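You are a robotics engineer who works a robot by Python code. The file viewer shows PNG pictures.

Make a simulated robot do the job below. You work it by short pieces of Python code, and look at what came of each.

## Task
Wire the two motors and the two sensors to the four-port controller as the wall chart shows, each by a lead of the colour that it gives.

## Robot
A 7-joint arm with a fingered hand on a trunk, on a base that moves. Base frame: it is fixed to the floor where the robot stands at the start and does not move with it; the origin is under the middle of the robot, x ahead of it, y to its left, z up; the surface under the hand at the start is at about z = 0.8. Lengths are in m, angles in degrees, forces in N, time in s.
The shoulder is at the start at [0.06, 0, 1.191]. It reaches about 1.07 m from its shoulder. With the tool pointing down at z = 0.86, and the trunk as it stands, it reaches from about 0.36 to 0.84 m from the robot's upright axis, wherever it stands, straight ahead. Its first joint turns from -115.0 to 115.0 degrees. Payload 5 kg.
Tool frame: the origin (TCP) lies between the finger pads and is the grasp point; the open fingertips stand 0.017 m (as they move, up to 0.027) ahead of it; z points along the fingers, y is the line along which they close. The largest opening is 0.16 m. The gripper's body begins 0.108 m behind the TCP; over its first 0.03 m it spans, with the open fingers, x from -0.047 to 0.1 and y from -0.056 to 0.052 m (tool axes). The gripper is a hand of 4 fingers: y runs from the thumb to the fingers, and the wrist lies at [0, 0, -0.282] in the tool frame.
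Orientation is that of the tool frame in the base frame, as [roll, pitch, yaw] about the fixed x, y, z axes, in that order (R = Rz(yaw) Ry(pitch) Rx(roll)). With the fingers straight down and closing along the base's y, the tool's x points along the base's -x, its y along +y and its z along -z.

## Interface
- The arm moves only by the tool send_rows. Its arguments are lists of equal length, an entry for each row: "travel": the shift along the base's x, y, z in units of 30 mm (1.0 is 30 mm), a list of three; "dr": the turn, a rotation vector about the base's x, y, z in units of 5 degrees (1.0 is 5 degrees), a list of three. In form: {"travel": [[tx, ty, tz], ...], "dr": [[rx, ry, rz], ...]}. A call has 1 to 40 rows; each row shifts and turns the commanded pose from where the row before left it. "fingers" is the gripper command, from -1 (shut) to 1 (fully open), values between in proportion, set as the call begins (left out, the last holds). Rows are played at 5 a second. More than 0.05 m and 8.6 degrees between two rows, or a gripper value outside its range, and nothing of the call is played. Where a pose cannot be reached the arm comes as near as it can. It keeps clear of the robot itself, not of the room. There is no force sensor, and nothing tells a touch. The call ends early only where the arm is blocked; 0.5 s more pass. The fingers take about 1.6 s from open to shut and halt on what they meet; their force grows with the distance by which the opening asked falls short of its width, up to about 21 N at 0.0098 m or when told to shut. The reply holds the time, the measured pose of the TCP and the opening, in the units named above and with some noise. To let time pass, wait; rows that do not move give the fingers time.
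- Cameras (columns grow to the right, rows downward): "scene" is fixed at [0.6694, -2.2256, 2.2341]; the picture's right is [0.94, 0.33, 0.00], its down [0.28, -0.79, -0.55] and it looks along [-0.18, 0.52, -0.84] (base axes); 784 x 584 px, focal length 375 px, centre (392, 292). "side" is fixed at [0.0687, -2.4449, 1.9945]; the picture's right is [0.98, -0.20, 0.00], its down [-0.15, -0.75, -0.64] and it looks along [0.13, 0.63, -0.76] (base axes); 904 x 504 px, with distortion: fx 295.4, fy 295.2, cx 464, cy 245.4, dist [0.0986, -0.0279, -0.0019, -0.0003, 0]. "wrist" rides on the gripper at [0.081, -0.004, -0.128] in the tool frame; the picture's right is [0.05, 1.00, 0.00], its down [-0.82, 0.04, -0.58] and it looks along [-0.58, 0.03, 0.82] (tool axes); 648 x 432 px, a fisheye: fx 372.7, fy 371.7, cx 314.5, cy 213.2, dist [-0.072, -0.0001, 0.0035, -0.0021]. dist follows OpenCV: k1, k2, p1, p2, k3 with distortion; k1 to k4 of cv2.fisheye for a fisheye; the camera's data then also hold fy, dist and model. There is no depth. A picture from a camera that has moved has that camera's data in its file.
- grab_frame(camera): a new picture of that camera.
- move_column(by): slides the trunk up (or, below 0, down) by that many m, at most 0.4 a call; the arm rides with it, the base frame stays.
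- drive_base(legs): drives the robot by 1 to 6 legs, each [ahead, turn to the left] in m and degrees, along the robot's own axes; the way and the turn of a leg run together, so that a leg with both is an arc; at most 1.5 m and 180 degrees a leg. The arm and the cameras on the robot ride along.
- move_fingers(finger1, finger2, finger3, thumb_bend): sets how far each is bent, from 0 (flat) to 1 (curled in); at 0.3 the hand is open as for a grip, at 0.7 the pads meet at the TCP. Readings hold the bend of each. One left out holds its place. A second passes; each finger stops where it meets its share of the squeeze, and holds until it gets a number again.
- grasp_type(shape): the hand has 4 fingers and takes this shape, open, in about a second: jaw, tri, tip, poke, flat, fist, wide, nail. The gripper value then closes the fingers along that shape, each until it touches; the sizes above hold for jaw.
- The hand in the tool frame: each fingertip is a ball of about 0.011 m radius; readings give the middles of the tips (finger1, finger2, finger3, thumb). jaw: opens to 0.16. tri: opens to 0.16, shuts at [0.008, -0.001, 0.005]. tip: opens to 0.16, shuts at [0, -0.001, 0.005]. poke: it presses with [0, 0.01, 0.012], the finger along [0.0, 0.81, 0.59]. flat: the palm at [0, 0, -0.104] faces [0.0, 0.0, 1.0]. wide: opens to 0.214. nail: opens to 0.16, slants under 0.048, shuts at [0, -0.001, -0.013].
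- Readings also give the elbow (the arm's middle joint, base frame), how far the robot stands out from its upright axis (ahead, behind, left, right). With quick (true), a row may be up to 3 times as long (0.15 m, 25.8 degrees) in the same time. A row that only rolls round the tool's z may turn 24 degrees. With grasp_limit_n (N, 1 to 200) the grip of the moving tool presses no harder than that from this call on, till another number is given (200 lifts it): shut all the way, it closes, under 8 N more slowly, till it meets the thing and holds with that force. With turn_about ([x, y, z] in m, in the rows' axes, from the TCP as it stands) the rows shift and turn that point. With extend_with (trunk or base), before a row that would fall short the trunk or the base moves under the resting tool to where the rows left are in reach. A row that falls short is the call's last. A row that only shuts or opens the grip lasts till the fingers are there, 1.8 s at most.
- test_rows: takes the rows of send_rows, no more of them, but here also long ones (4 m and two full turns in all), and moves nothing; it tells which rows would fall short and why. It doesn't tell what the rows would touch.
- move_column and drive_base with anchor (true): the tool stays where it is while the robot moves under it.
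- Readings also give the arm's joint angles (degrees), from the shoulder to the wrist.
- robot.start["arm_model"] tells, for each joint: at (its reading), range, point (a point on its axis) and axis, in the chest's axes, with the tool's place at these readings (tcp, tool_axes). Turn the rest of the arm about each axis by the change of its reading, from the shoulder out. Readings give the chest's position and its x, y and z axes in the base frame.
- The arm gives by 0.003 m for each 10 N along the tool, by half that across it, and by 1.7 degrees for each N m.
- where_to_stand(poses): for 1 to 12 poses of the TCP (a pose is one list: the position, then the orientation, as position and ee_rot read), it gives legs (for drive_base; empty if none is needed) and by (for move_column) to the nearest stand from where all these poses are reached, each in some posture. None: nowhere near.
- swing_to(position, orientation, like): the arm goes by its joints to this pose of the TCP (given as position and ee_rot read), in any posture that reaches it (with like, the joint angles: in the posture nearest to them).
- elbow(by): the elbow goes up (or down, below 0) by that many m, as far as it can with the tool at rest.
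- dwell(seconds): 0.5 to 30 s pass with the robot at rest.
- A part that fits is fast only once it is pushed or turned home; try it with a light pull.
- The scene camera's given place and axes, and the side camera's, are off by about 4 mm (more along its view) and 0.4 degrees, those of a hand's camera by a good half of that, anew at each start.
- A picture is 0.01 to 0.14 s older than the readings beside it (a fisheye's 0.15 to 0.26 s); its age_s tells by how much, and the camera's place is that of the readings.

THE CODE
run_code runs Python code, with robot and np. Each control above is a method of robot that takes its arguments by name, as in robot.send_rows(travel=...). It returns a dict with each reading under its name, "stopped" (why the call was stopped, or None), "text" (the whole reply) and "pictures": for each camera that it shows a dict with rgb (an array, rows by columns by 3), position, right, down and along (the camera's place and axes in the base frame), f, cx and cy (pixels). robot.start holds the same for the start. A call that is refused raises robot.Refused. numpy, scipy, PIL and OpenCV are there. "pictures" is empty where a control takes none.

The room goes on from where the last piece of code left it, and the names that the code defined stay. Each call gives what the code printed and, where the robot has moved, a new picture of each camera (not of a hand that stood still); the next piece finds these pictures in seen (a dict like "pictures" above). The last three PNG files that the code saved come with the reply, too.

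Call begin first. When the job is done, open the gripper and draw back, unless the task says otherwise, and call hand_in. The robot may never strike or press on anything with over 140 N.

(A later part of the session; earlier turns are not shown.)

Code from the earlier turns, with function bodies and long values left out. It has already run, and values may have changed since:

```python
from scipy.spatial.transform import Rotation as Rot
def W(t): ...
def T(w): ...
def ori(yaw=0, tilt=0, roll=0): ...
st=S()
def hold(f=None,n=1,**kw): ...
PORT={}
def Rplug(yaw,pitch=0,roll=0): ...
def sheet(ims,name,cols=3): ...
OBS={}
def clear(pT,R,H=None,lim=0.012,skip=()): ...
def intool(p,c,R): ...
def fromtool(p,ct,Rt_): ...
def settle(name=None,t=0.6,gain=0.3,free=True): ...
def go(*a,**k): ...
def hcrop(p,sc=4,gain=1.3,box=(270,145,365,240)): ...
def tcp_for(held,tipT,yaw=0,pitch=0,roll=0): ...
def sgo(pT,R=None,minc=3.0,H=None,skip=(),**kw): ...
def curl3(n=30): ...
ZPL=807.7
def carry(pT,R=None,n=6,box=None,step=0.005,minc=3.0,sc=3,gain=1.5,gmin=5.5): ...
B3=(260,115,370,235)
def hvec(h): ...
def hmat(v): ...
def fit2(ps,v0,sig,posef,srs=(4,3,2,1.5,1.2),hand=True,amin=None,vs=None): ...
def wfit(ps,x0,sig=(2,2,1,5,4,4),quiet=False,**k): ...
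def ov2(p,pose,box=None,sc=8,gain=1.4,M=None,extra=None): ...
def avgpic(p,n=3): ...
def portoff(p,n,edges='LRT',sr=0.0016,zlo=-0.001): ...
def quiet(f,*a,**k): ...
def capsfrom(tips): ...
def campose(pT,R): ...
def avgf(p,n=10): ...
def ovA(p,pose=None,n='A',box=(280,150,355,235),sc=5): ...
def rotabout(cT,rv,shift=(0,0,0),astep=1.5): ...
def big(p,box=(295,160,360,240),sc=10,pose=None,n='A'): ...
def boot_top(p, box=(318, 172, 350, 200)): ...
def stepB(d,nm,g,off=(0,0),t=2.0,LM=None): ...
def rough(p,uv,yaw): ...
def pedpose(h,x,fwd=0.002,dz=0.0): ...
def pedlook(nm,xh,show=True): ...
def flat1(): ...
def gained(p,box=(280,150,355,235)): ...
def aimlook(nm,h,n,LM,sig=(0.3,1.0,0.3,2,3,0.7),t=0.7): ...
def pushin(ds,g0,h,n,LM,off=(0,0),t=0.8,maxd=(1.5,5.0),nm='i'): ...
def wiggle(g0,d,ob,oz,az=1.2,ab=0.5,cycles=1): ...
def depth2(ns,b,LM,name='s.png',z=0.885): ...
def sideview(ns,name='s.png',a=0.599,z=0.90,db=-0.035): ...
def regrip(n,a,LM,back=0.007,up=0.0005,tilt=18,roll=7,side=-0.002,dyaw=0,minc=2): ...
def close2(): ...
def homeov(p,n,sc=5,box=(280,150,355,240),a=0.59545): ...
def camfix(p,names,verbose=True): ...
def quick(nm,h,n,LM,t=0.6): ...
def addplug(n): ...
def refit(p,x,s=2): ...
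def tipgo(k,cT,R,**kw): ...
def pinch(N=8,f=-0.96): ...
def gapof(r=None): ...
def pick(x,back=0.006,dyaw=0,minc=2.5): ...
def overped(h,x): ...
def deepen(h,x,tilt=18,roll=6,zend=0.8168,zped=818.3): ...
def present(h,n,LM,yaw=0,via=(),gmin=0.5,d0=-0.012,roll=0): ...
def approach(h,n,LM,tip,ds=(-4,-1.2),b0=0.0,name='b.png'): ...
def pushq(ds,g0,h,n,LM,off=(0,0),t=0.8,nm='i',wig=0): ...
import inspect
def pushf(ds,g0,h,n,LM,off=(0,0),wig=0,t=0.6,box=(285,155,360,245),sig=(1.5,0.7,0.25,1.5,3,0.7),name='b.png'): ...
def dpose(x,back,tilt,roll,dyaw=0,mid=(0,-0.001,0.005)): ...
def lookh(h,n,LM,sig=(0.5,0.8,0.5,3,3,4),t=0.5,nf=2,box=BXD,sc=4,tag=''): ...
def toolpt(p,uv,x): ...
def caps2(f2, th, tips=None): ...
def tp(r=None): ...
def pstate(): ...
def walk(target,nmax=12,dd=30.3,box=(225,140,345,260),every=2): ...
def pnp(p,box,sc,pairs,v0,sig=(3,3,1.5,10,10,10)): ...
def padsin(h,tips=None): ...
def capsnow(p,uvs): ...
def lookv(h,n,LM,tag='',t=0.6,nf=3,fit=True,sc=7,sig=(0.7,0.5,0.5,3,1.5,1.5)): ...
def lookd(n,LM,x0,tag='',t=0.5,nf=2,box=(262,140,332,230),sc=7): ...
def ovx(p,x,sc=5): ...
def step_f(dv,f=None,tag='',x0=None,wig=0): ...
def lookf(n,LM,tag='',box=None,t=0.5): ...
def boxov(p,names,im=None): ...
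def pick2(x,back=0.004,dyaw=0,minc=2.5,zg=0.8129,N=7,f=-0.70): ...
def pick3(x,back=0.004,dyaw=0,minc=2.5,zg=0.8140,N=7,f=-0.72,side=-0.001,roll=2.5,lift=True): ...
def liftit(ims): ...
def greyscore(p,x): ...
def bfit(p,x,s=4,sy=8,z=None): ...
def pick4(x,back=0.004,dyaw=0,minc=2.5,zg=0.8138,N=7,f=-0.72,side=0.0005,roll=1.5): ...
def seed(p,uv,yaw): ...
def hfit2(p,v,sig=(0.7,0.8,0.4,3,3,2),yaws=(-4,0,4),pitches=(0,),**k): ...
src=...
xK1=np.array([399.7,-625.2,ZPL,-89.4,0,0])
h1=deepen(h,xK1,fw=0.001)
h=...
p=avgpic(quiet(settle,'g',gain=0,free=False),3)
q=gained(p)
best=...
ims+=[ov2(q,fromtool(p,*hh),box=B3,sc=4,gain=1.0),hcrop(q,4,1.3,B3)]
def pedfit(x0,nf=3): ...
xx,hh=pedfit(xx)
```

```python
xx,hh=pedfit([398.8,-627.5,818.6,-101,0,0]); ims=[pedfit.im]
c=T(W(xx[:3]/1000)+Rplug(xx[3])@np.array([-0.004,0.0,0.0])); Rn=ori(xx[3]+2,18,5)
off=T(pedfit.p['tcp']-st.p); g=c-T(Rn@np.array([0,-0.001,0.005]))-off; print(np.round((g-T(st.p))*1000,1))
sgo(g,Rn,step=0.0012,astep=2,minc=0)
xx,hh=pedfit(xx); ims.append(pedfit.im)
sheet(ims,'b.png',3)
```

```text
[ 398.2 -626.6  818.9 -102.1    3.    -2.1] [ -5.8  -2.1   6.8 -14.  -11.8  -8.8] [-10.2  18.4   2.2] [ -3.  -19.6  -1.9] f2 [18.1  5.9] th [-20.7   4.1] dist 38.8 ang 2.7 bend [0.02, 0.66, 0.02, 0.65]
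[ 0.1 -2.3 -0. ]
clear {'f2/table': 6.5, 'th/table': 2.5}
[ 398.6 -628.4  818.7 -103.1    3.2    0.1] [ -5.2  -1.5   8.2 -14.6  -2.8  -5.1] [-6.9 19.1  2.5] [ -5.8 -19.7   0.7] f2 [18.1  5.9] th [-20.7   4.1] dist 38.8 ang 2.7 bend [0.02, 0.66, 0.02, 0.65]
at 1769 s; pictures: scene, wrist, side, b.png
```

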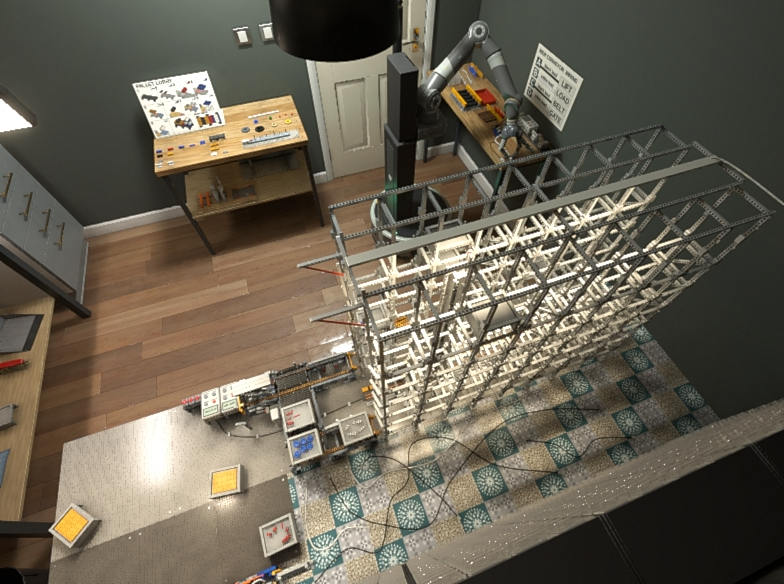

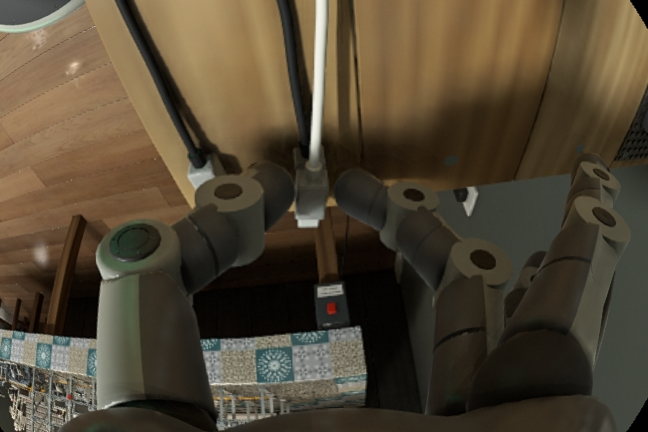

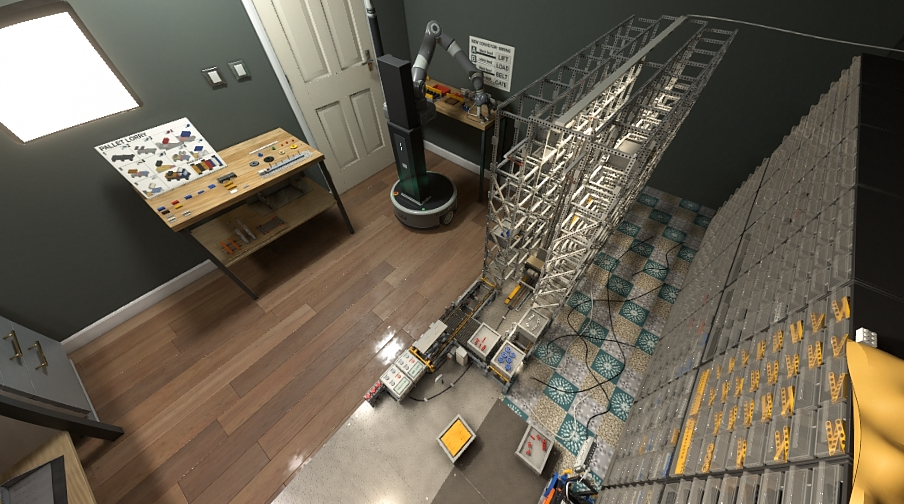

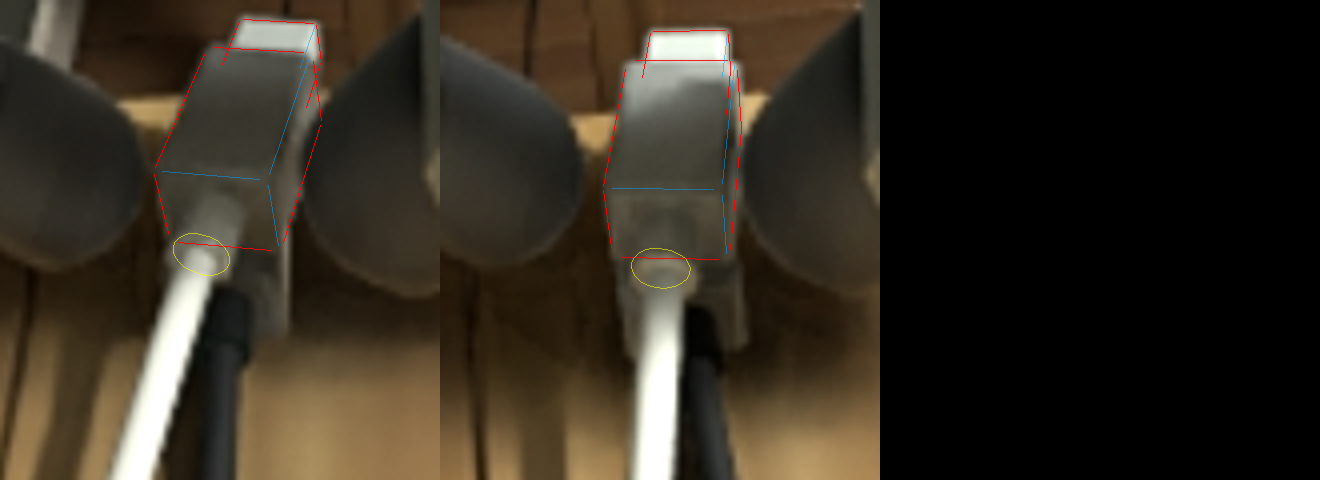

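```python
u=T(Rplug(xx[3])@np.array([1.,0,0])); go(T(st.p)+u*0.002+[0,0,-0.0004],step=0.001)
pinch(7); print(tp())
xx,hh=pedfit(xx); ims=[pedfit.im]
go(T(st.p)+[0,0,0.004],step=0.001); print(tp()); go(T(st.p)+[0,0,0.018],step=0.004); print(tp())
p=avgpic(quiet(settle,'g1'),3); h=hfit2(p,hvec(hh),sig=(0.7,0.8,0.5,3,3,2)); ims.append(ov2(gained(p),fromtool(p,*h),box=B3,sc=4,gain=1.0)); sheet(ims,'a.png',2)
```

```text
w 0.0101 bend [0.1, 0.68, 0.13, 0.67] tips [[0.0301, 0.1151, -0.0067], [-0.0005, 0.0137, 0.0061], [-0.0296, 0.11, -0.0032], [-0.0004, -0.0178, 0.0042]] None
w 0.1246 bend [0.07, 0.68, 0.08, 0.67] tips [[0.0301, 0.1174, -0.0092], [-0.0005, 0.0137, 0.0061], [-0.0301, 0.1154, -0.0067], [-0.0004, -0.0178, 0.0042]] None
f2 [13.7  6.1] th [-17.8   4.2] dist 31.6 ang 3.5 bend [0.07, 0.68, 0.08, 0.67]
[ 400.3 -627.4  818.7 -102.6    2.4    0.9] [ -1.6  -0.5   5.4 -15.4  -2.5  -4.3] [-1.5 14.2  0.2] [ -0.7 -17.3  -0.4] f2 [13.7  6.1] th [-17.8   4.2] dist 31.6 ang 3.5 bend [0.06, 0.68, 0.11, 0.67]
f2 [13.7  6.1] th [-17.8   4.2] dist 31.6 ang 3.5 bend [0.06, 0.68, 0.11, 0.67]
f2 [13.7  6.1] th [-17.8   4.2] dist 31.6 ang 3.5 bend [0.06, 0.68, 0.11, 0.67]
h [ -1.3  -0.7   5.3 -14.7  -1.5  -5.4] n 32 med 0.12 pads [-0.9 14.4  0.3] [ -0.6 -17.1  -0.8]
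at 1781 s; pictures: scene, wrist, side, a.png
```

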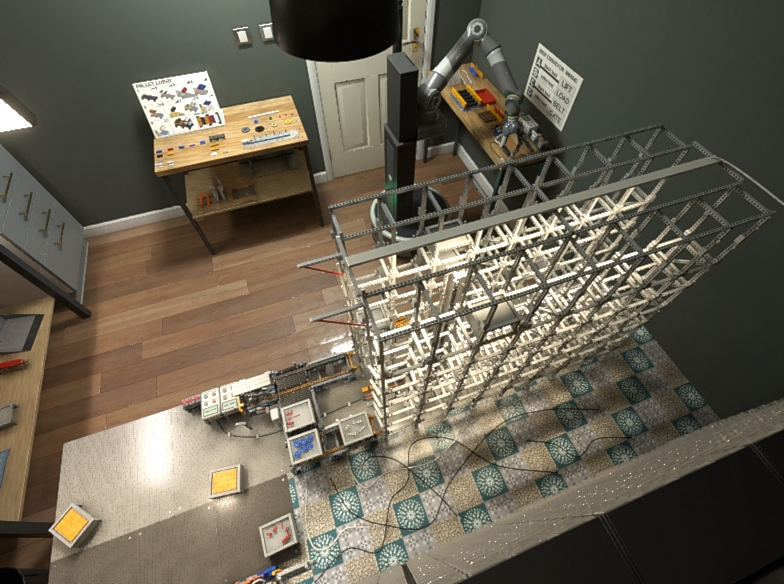

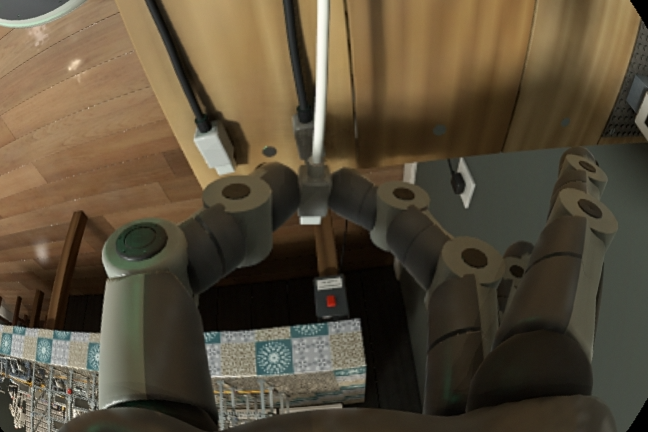

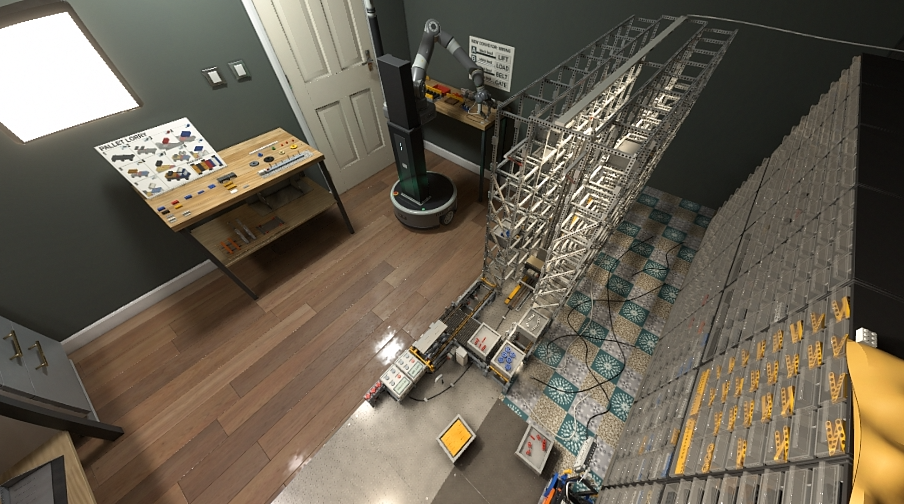

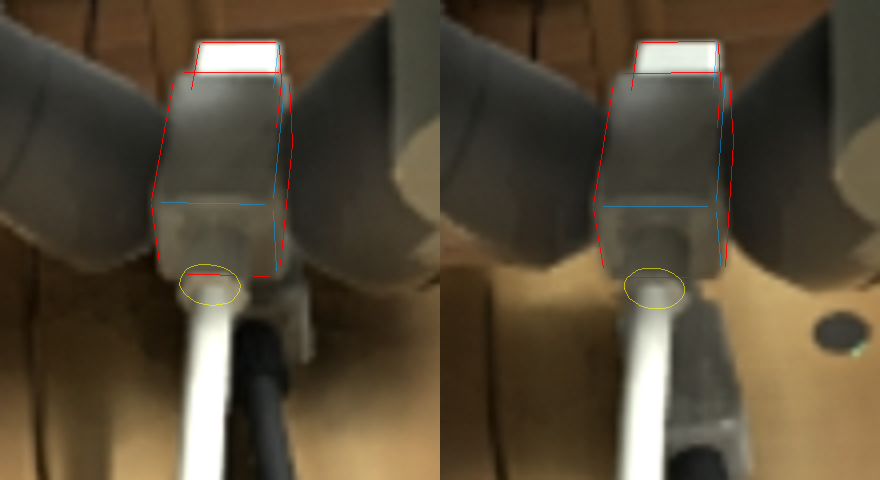

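```python
LML=('LOAD','GATE','D','C')
g,R=tcp_for(h,PORT['LOAD']+[-0.012,0,0]); print(clear(g+[0.016,0,0],R,capsfrom(st.last['fingertips']),lim=0.015))
Rm=Rot.from_euler('z',-50,degrees=True).as_matrix()@R
ims=carry([0.41,-0.627,0.865],n=1,box=B3,gmin=2)
ims+=carry([0.46,-0.615,0.865],Rm,n=3,box=B3,gmin=2,step=0.007)
ims+=carry([0.52,-0.603,0.862],R,n=3,box=B3,gmin=2,step=0.007)
sheet(ims,'b.png',4)
```

```text
{'f3/ctrl': 4.9, 'f3/buttons': 13.7, 'f3/GATE': 13.4, 'f3/GATElab': -9.7, 'f3/GATEbody': 3.2, 'f2/LOAD': 5.4, 'th/LOAD': 3.4, 'f2/LOADlab': 8.9, 'th/LOADlab': 6.8, 'f2/LOADbody': 11.1, 'th/LOADbody': 8.7}
gaps [np.float64(7.5)] [-0.0005  0.0137  0.0061] [-0.0004 -0.0178  0.0042]
gaps [np.float64(7.5), np.float64(7.5), np.float64(7.5)] [-0.0005  0.0137  0.0061] [-0.0004 -0.0178  0.0042]
gaps [np.float64(7.5), np.float64(7.5), np.float64(7.5)] [-0.0005  0.0137  0.0061] [-0.0004 -0.0178  0.0042]
at 1797 s; pictures: scene, wrist, side, b.png
```

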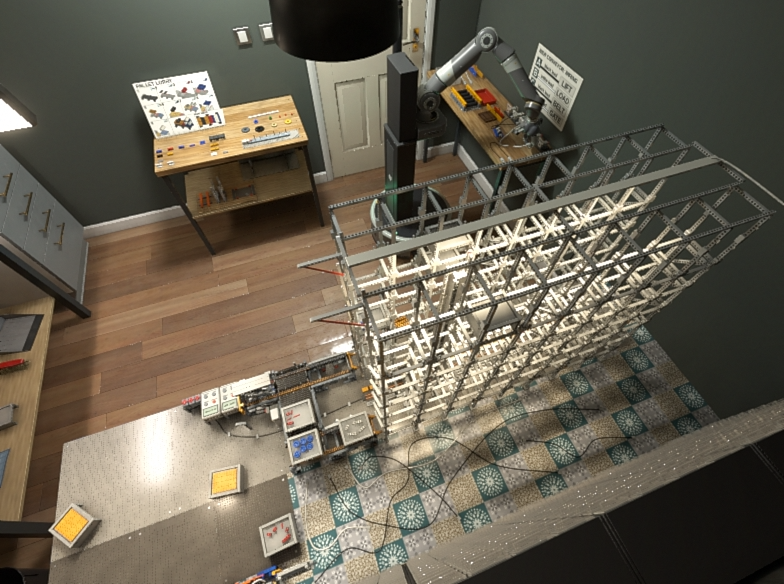

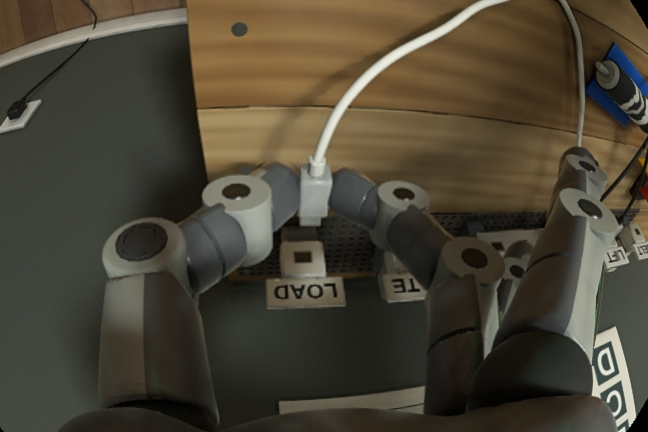

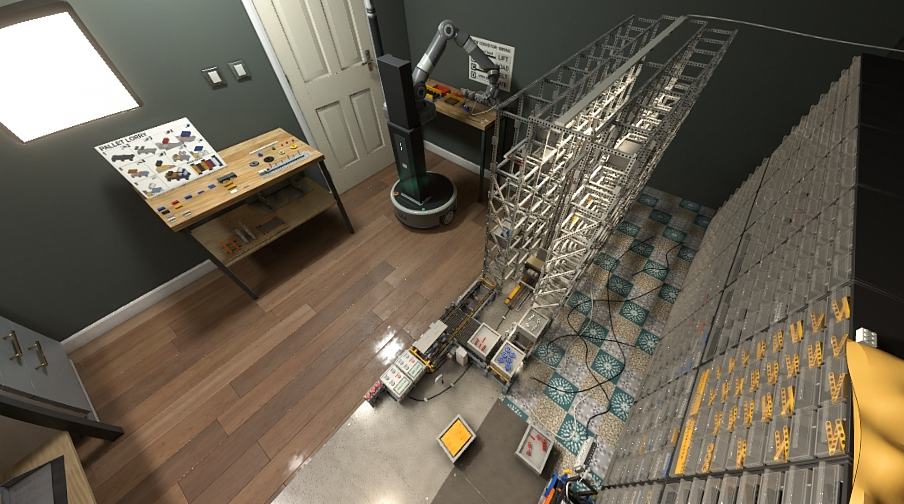

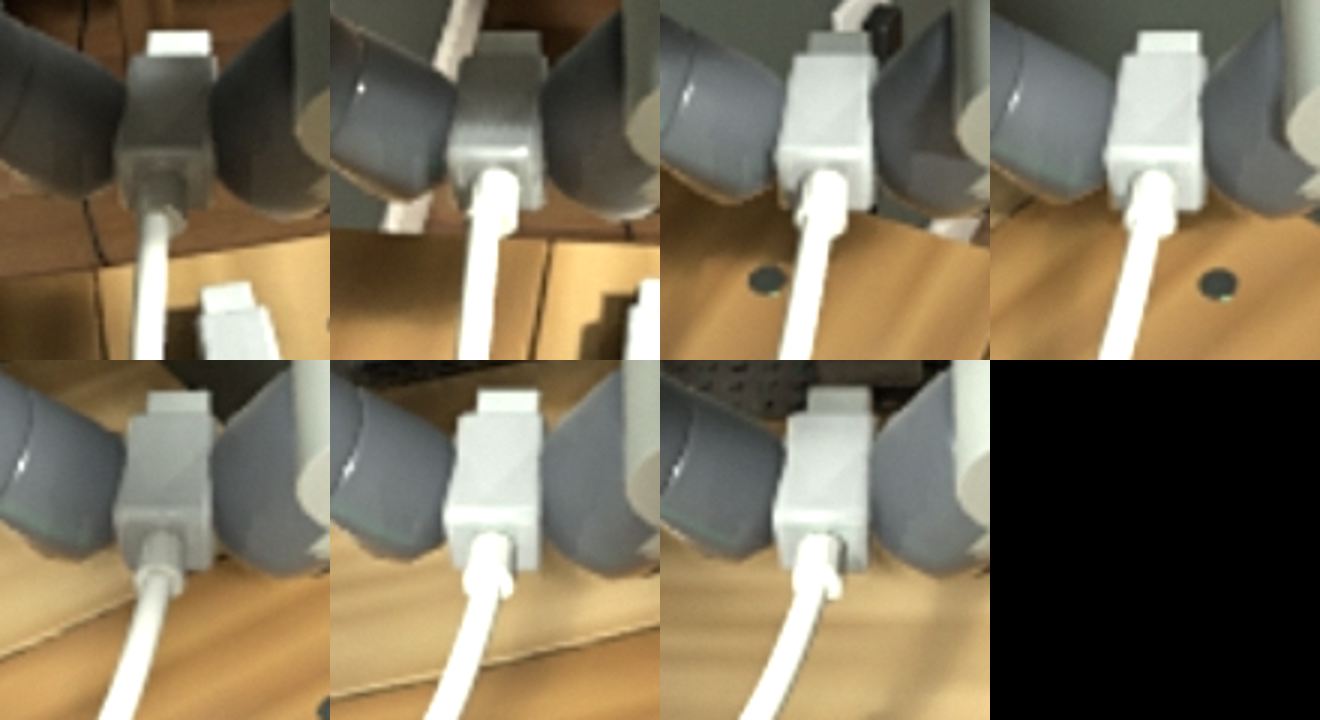

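```python
p=avgpic(quiet(settle,'g1'),3); h=hfit2(p,hvec(h),sig=(0.5,0.8,0.4,3,3,1.5))
g,R=tcp_for(h,PORT['LOAD']+[0.0045,0,0]); t=np.array(st.last['fingertips']); print(t[[0,2]],st.last['bend'])
t2=t.copy(); t2[0]=[0.03,0.126,-0.016]; t2[2]=[-0.03,0.126,-0.016]
print(clear(g,R,capsfrom(t),lim=0.01)); print(clear(g,R,capsfrom(t2),lim=0.01))
for yw in (-3,3):
    g,R=tcp_for(h,PORT['LOAD']+[0.0045,0,0],yaw=yw,roll=2); print(yw,clear(g,R,capsfrom(t2),lim=0.01))
```

```text
h [-1.  -0.6  5.3 -9.8 -2.6 -5.4] n 39 med 0.17 pads [-1.  14.2  0.4] [ -0.  -17.3  -0.7]
[[ 0.0309  0.12   -0.0107]
 [-0.03    0.1118 -0.0036]] [0.06, 0.68, 0.11, 0.67]
{'f3/ctrl': 4.4, 'f3/GATElab': -10.1, 'f3/GATEbody': 2.4, 'f2/LOAD': 5.0, 'th/LOAD': 2.3, 'f2/LOADlab': 7.9, 'th/LOADlab': 4.5, 'th/LOADbody': 7.6}
{'f3/ctrl': -5.3, 'f3/buttons': 2.8, 'f3/GATElab': 5.2, 'f2/LOAD': 5.0, 'th/LOAD': 2.3, 'f2/LOADlab': 7.9, 'th/LOADlab': 4.5, 'th/LOADbody': 7.6}
-3 {'f3/ctrl': -0.7, 'f3/buttons': 2.2, 'f3/GATElab': 7.3, 'f2/LOAD': 4.3, 'th/LOAD': 3.0, 'f2/LOADlab': 6.5, 'th/LOADlab': 5.9, 'f2/LOADbody': 9.9, 'th/LOADbody': 8.5}
3 {'f3/ctrl': -0.6, 'f3/buttons': 9.1, 'f3/GATElab': 7.1, 'f2/LOAD': 5.7, 'th/LOAD': 1.7, 'f2/LOADlab': 8.9, 'th/LOADlab': 3.4, 'th/LOADbody': 6.8}
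at 1797 s; pictures: scene, wrist, side
```

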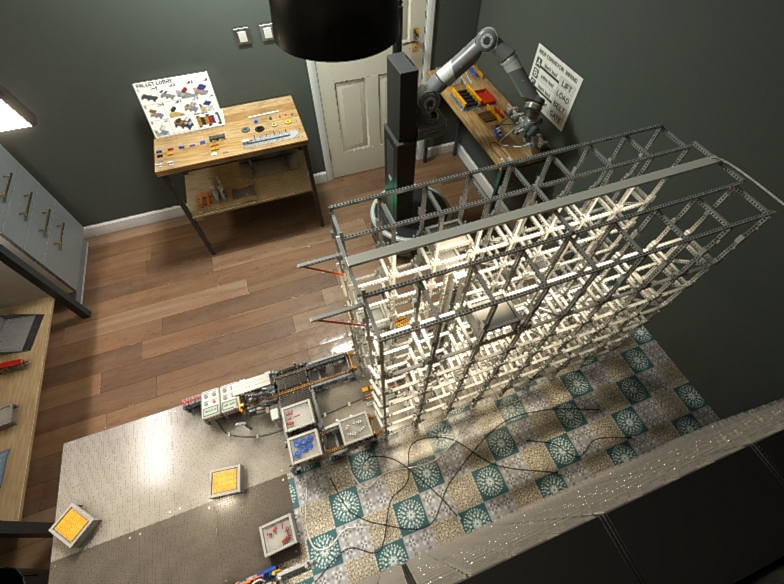

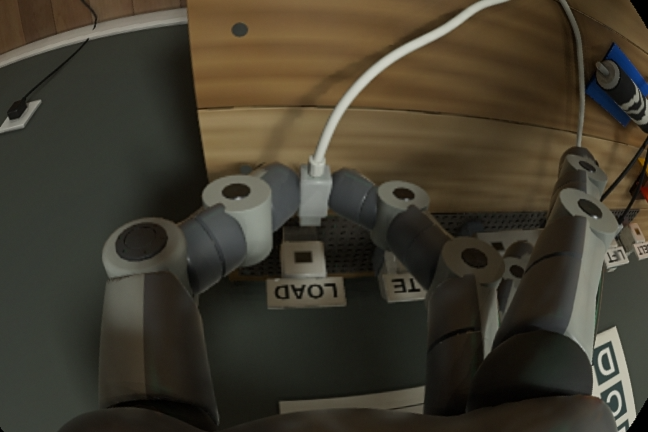

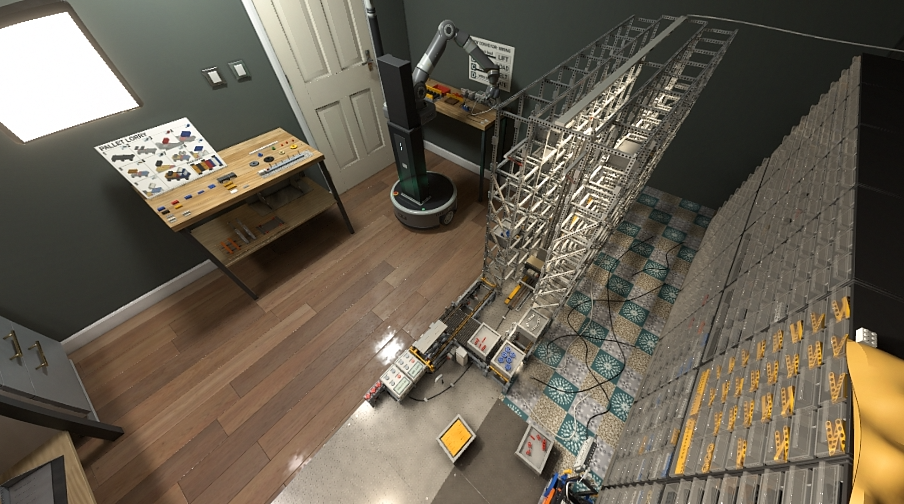

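```python
t3=t2.copy(); t3[2]=[-0.03,-0.025,-0.053]
for d in (0.0,0.0045):
  for pt in (0,2):
    g,R=tcp_for(h,PORT['LOAD']+[d,0,0],pitch=pt); print(d,pt,clear(g,R,capsfrom(t3),lim=0.008))
print(OBS['LOADlab'][:2],OBS['ctrl'][:2],OBS['buttons'][:2])
for tl in (-20,-25):
    v=hvec(h); v[3]=tl; g,R=tcp_for(hmat(v),PORT['LOAD']+[0.0045,0,0]); print(tl,'flat',clear(g,R,capsfrom(t2),lim=0.008))
```

```text
0.0 0 {'th/LOAD': 6.7, 'f3/LOADlab': 0.9}
0.0 2 {'th/LOAD': 6.7, 'f3/LOADlab': 0.9}
0.0045 0 {'f2/LOAD': 5.0, 'th/LOAD': 2.3, 'f2/LOADlab': 7.9, 'f3/LOADlab': 0.9, 'th/LOADlab': 4.5, 'th/LOADbody': 7.6}
0.0045 2 {'f2/LOAD': 5.0, 'th/LOAD': 2.3, 'f3/LOADlab': 0.9, 'th/LOADlab': 5.0, 'th/LOADbody': 7.6}
(array([ 0.609     , -0.60060891,  0.864     ]), array([0.002 , 0.0245, 0.012 ])) (array([ 0.64713651, -0.4115    ,  0.835     ]), array([0.04086349, 0.0615    , 0.035     ])) (array([ 0.65  , -0.4375,  0.8375]), array([0.03  , 0.0275, 0.0375]))
-20 flat {'f3/ctrl': -1.4, 'f3/buttons': 7.3, 'f3/GATElab': 7.9, 'f2/LOAD': 4.8, 'th/LOAD': 2.5, 'th/LOADlab': 6.8, 'th/LOADbody': 7.8}
-25 flat {'f3/ctrl': 0.5, 'f2/LOAD': 4.7, 'th/LOAD': 2.5, 'th/LOADlab': 7.7, 'th/LOADbody': 7.8}
at 1797 s; pictures: none, as the robot has not moved
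```

```python
curl3(); print(tp())
p=avgpic(quiet(settle,'g1'),3); h=hfit2(p,hvec(h),sig=(0.5,0.8,0.4,3,3,1.5),pitches=(-4,0,4))
sheet([ov2(gained(p),fromtool(p,*h),box=B3,sc=5,gain=1.0)],'a.png',1)
```

```text
w 0.1332 bend [0.0, 0.68, 0.99, 0.67] tips [[0.0302, 0.1263, -0.0166], [-0.0005, 0.0137, 0.0061], [-0.0297, -0.0258, -0.0507], [-0.0004, -0.0178, 0.0042]] None
f2 [13.7  6.1] th [-17.8   4.2] dist 31.6 ang 3.5 bend [0.0, 0.68, 0.99, 0.67]
h [ -1.   -0.7   5.2 -10.   -2.3  -5.5] n 38 med 0.13 pads [-0.9 14.4  0.4] [ -0.  -17.2  -0.8]
at 1819 s; pictures: scene, wrist, side, a.png
```

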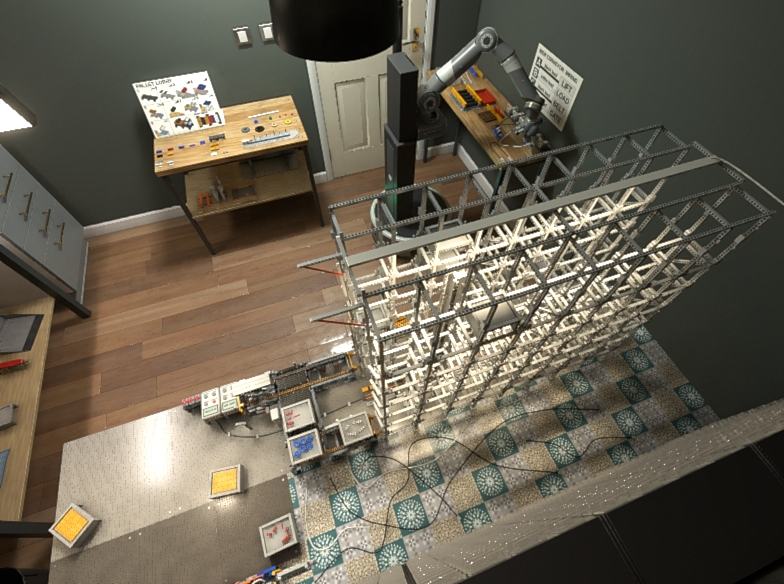

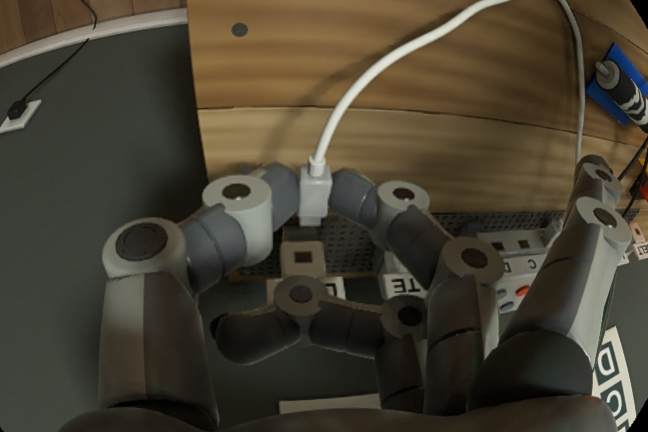

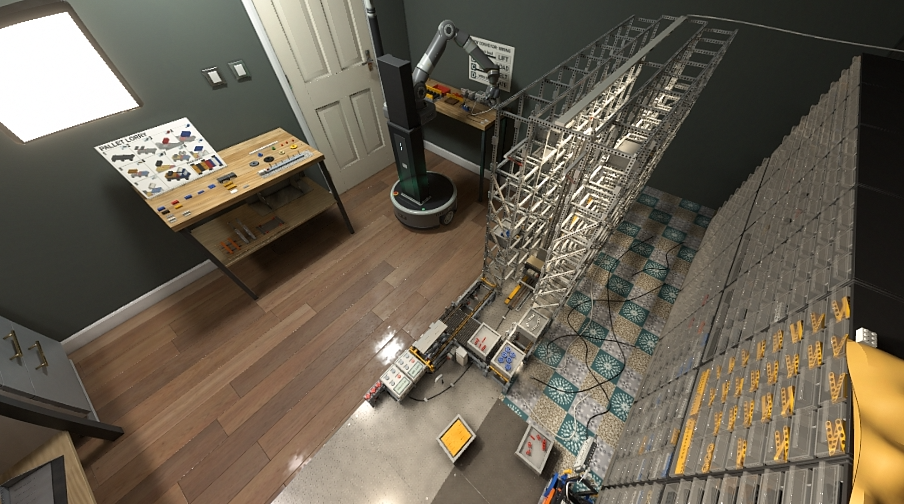

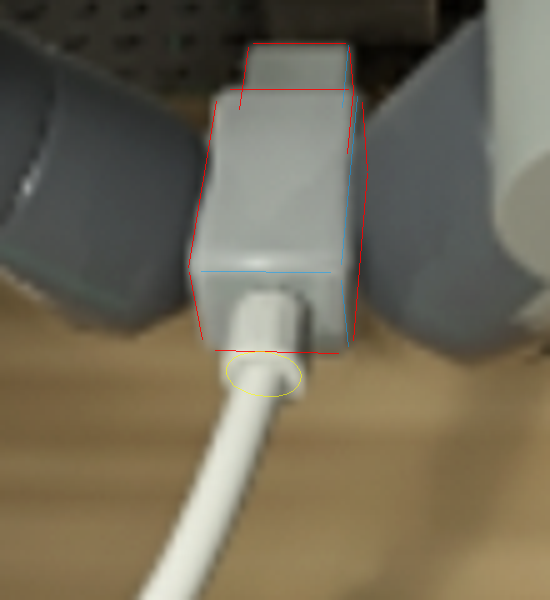

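```python
g,R=tcp_for(h,PORT['LOAD']+[-0.016,0,0])
carry(g+[-0.012,0,0.004],R,n=2,box=B3,gmin=2,step=0.006,minc=2); carry(g,R,n=1,box=B3,gmin=2,step=0.004,minc=1)
p,h,tip=aimlook('l0',h,'LOAD',LML,sig=(0.3,1.0,0.3,2,3,0.7)); print(camfix.used); ims=[aimlook.im]
g,R=tcp_for(h,PORT['LOAD']+[-0.006,0,0]); go(g-T(p['tcp']-st.p),R,step=0.002,astep=1.5)
p,h,tip=aimlook('l1',h,'LOAD',LML,sig=(0.3,1.0,0.3,2,3,0.7)); print(camfix.used); ims.append(aimlook.im)
sheet(ims,'b.png',2)
```

```text
gaps [np.float64(7.5), np.float64(7.5)] [-0.0005  0.0137  0.0061] [-0.0004 -0.0178  0.0042]
gaps [np.float64(7.5)] [-0.0005  0.0137  0.0061] [-0.0004 -0.0178  0.0042]
l0 true-cmd [-0.04  1.78  0.7 ] h [-0.8 -0.6  5.3 -9.5 -2.4 -5.2] tip [-16.19   1.81   0.8 ] ypr [-0.2  0.6  0.5] port {'L': (0.12, 110), 'R': (-0.21, 186), 'T': (-0.13, 86)}
['LOAD', 'D']
l1 true-cmd [-1.15  0.7   1.6 ] h [-0.8 -0.6  5.2 -8.9 -2.4 -5.1] tip [-7.06 -1.17  1.16] ypr [-0.1  0.6  0.2] port {'L': (-0.78, 153), 'R': (-0.77, 182), 'T': (0.01, 150)}
['D']
at 1826 s; pictures: scene, wrist, side, b.png
```

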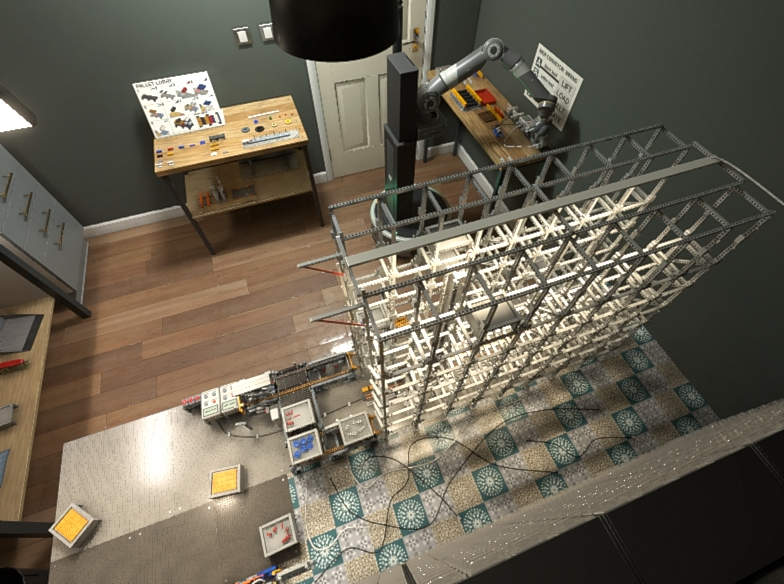

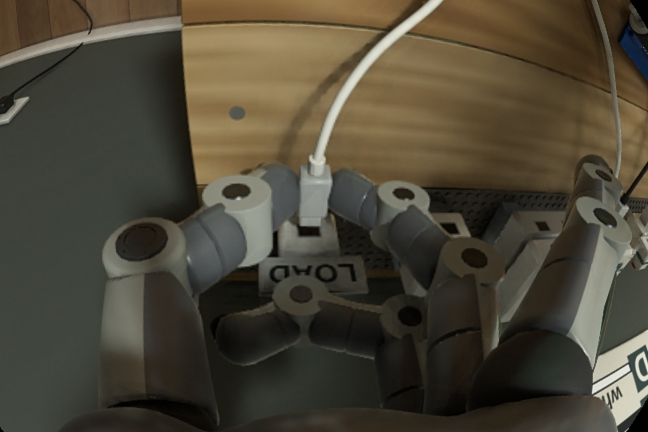

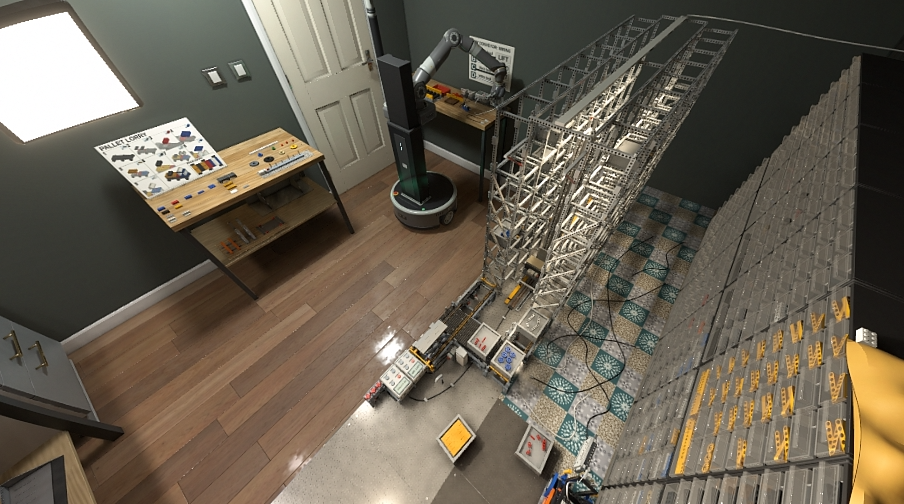

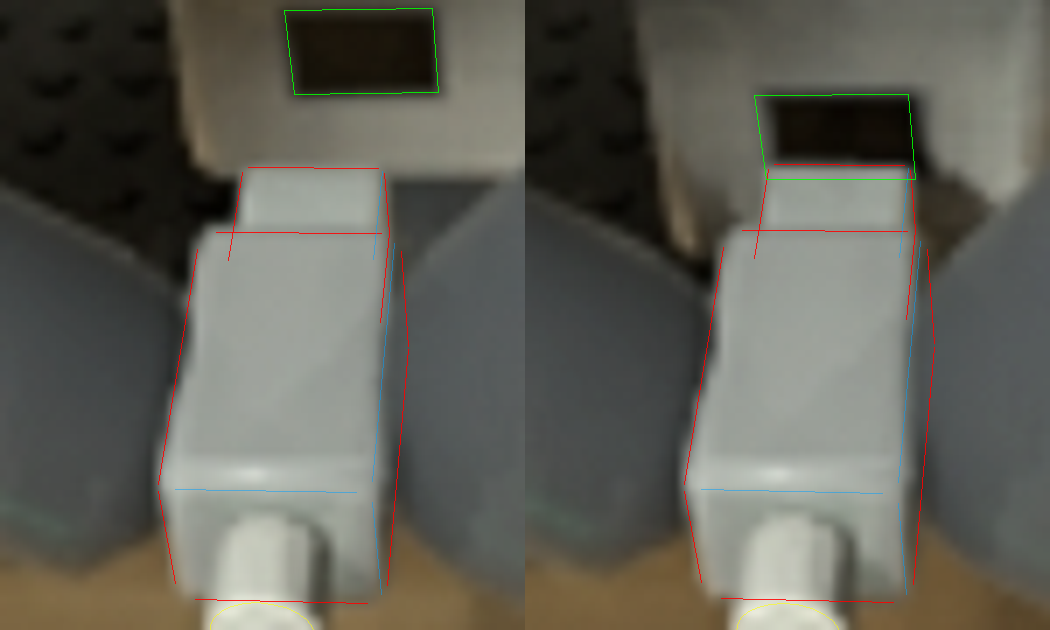

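```python
def aim2(nm,h,n,LM,sig=(0.2,0.7,0.15,1.5,2,0.5)):
    p,h1,tip=aimlook(nm,h,n,LM,sig=sig); o=portoff(gained(p),n,'LRT',zlo=0.001)
    ok=min(o['L'][1],o['R'][1])>18 and abs(o['L'][0]-o['R'][0])<0.7
    rel=tip-np.array([0,(o['L'][0]+o['R'][0])/2 if ok else 0,o['T'][0] if o['T'][1]>18 and abs(o['T'][0])<1.3 else 0]); print('   rel',np.round(rel,2)); return p,h1,rel
rel=tip-np.array([0,-0.78,0]); ims=[]
for d in (-3.5,-1.3):
    go(T(st.p)+(np.array([d,0,0.1])-rel)/1000,step=0.0015); p,h1,rel=aim2('l%g'%d,h,'LOAD',LML); ims.append(aimlook.im)
sheet(ims,'a.png',2)
```

```text
l-3.5 true-cmd [-0.85  1.08  0.86] h [-0.7  0.2  5.2 -8.4 -2.8 -5.2] tip [-3.33  0.22 -0.43] ypr [-0.6  1.2  0.1] port {'L': (-0.25, 191), 'R': (-0.11, 187), 'T': (0.19, 155)}
   rel [-3.33  0.4  -0.62]
l-1.3 true-cmd [-0.9   0.94  0.82] h [-0.7  0.2  5.2 -8.2 -2.7 -5.1] tip [-1.37 -0.21  0.3 ] ypr [-0.5  1.3  0.2] port {'L': (0.33, 102), 'R': (-0.62, 167), 'T': (-0.01, 166)}
   rel [-1.37 -0.21  0.31]
at 1830 s; pictures: scene, wrist, side, a.png
```

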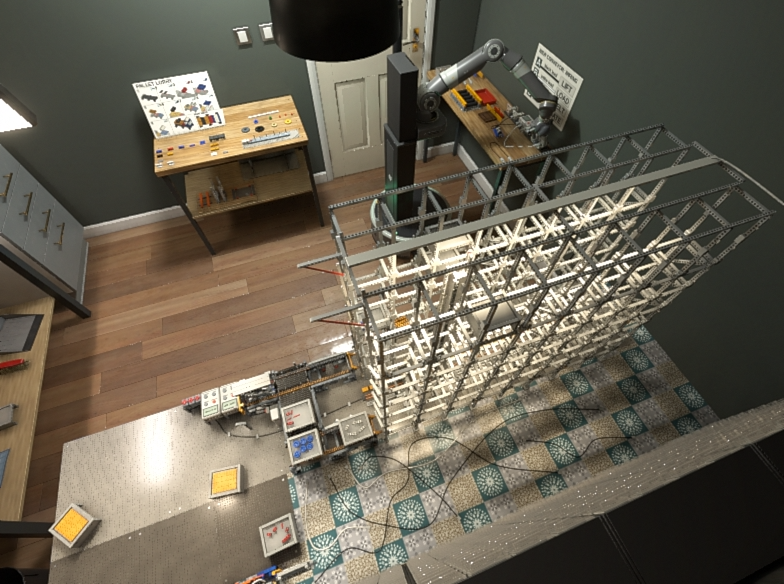

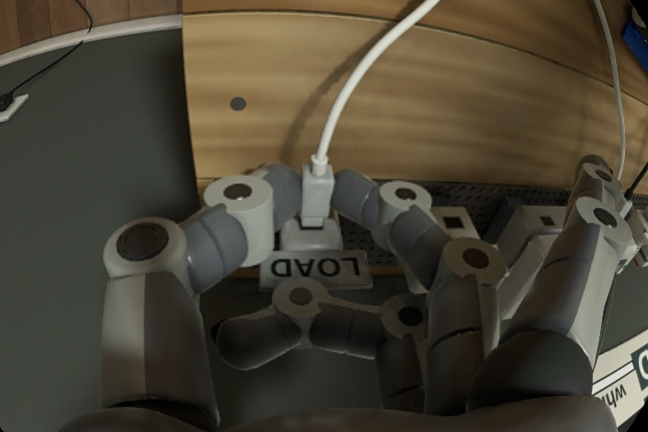

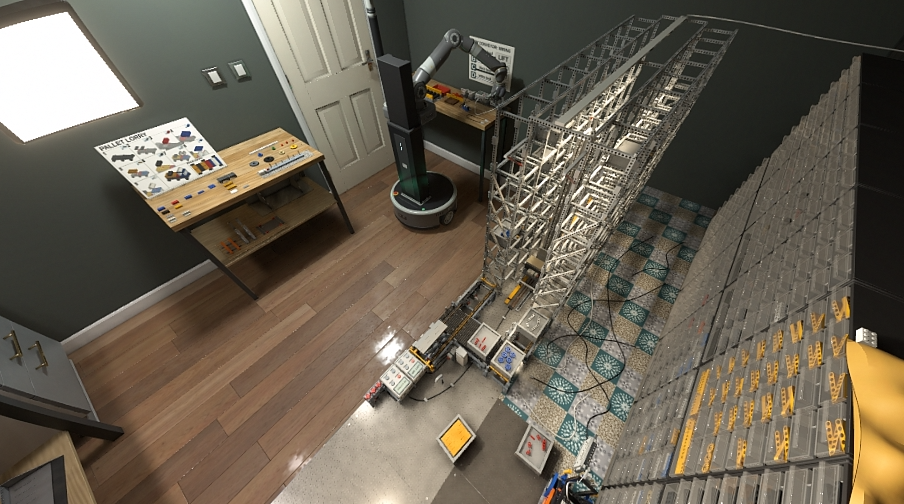

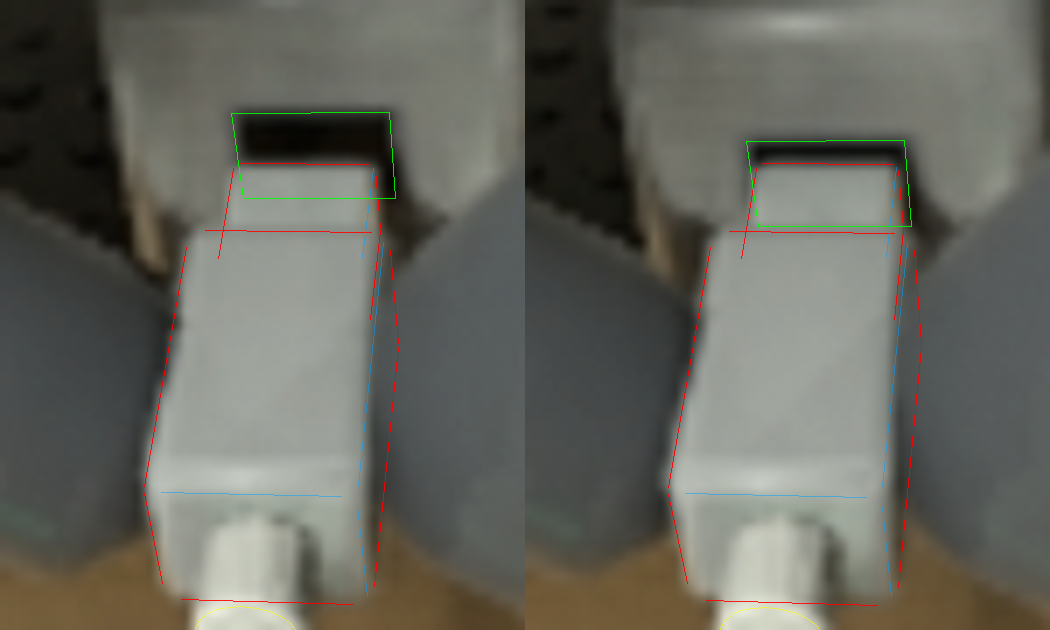

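```python
h=h1; gL=T(st.p)+(np.array([0,-0.1,0.0])-rel)/1000
hh=pushf([1.5,3.5,5.0],gL,h,'LOAD',LML,box=(280,155,355,245))
```

```text
1.5 give [-1.5  1.1  0.8] tip(h) [ 0.9  0.1 -0.1] tip(fit) [1.  0.1 0.2] ypr [-0.8  2.2  0.2] h [-0.8  0.3  5.3] gap 6.6
3.5 give [-1.4  1.4  0.6] tip(h) [ 3.   0.4 -0.3] tip(fit) [ 2.8  0.3 -0.2] ypr [-0.8  1.7  0.2] h [-0.5  0.3  5.3] gap 6.6
5.0 give [-2.4  1.4  0.5] tip(h) [ 3.5  0.3 -0.4] tip(fit) [ 3.   0.2 -0.1] ypr [-1.5  2.4  0.3] h [-0.2  0.4  5.2] gap 6.6
at 1834 s; pictures: scene, wrist, side, b.png
```

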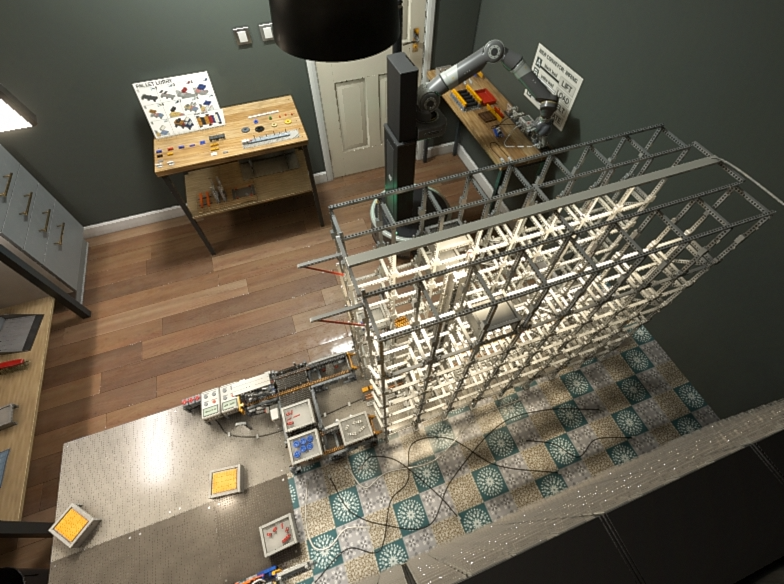

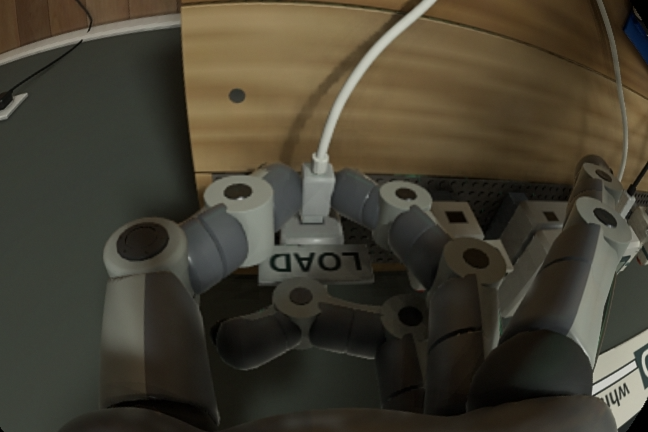

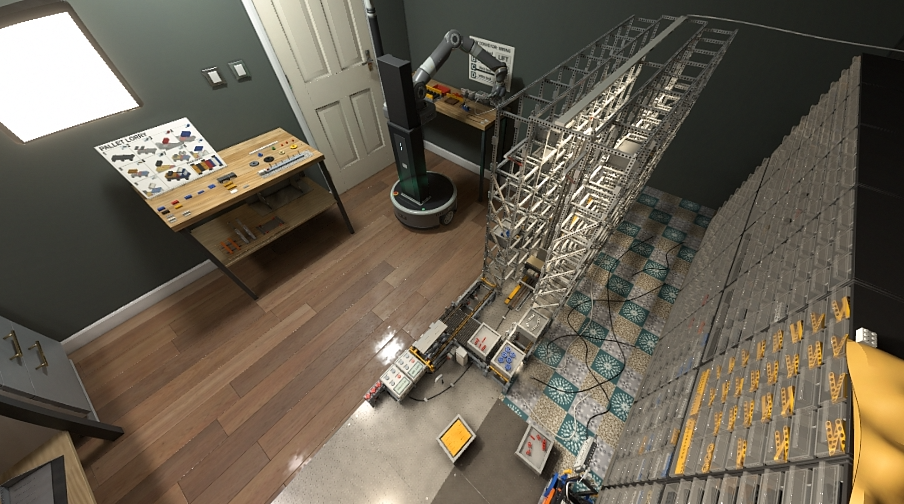

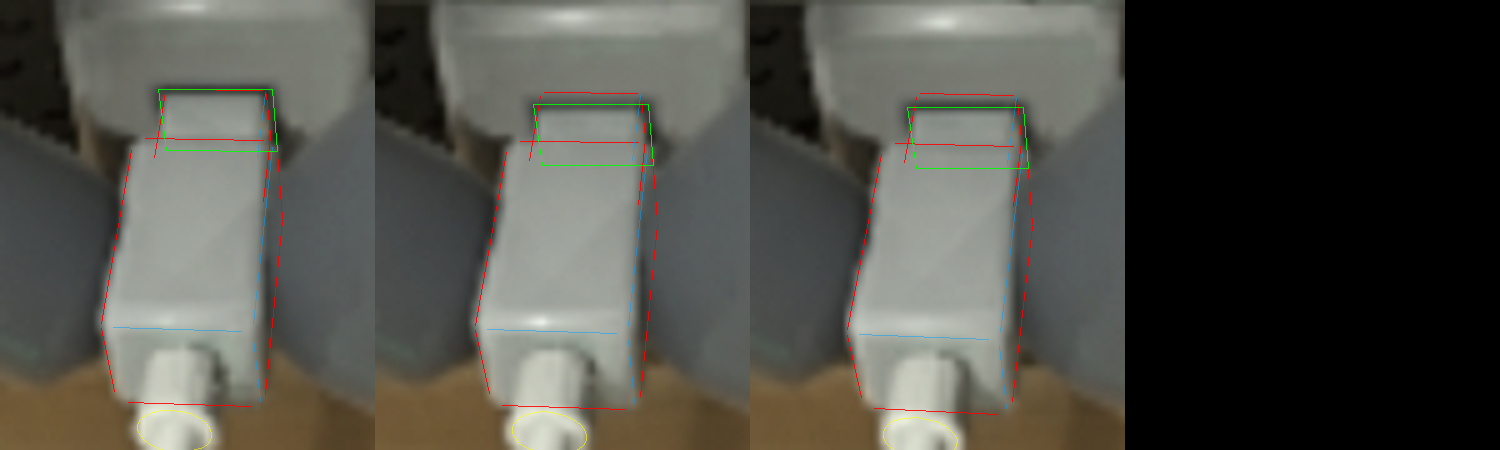

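```python
hh=pushf([6.2,7.0],gL,hh,'LOAD',LML,off=(-0.3,0.5),box=(280,155,355,245),name='a.png')
hh=pushf([5.0,4.0],gL,hh,'LOAD',LML,off=(-0.3,0.5),box=(280,155,355,245),name='c.png')
```

```text
6.2 give [-0.6  1.1  0.7] tip(h) [ 6.  -0.4  0.7] tip(fit) [ 5.  -0.4  0.7] ypr [-2.5  3.1  0.6] h [0.8 0.7 5.3] gap 5.7
7.0 give [-1.   0.8  0.6] tip(h) [ 6.3 -0.6  0.6] tip(fit) [ 6.4 -1.3  0.5] ypr [-4.8  2.   0.5] h [-0.4  0.8  5.2] gap 5.7
5.0 give [0.5 1.2 0.6] tip(h) [ 6.  -1.   0.5] tip(fit) [ 6.8 -0.9  0.5] ypr [-4.6  1.7  0.5] h [-1.2  0.8  5.3] gap 5.7
4.0 give [1.1 1.5 0.3] tip(h) [ 5.6 -0.7  0.2] tip(fit) [ 6.2 -0.5  0.3] ypr [-4.7  2.2  0.5] h [-1.   1.   5.2] gap 5.7
at 1838 s; pictures: scene, wrist, side, a.png, c.png
```

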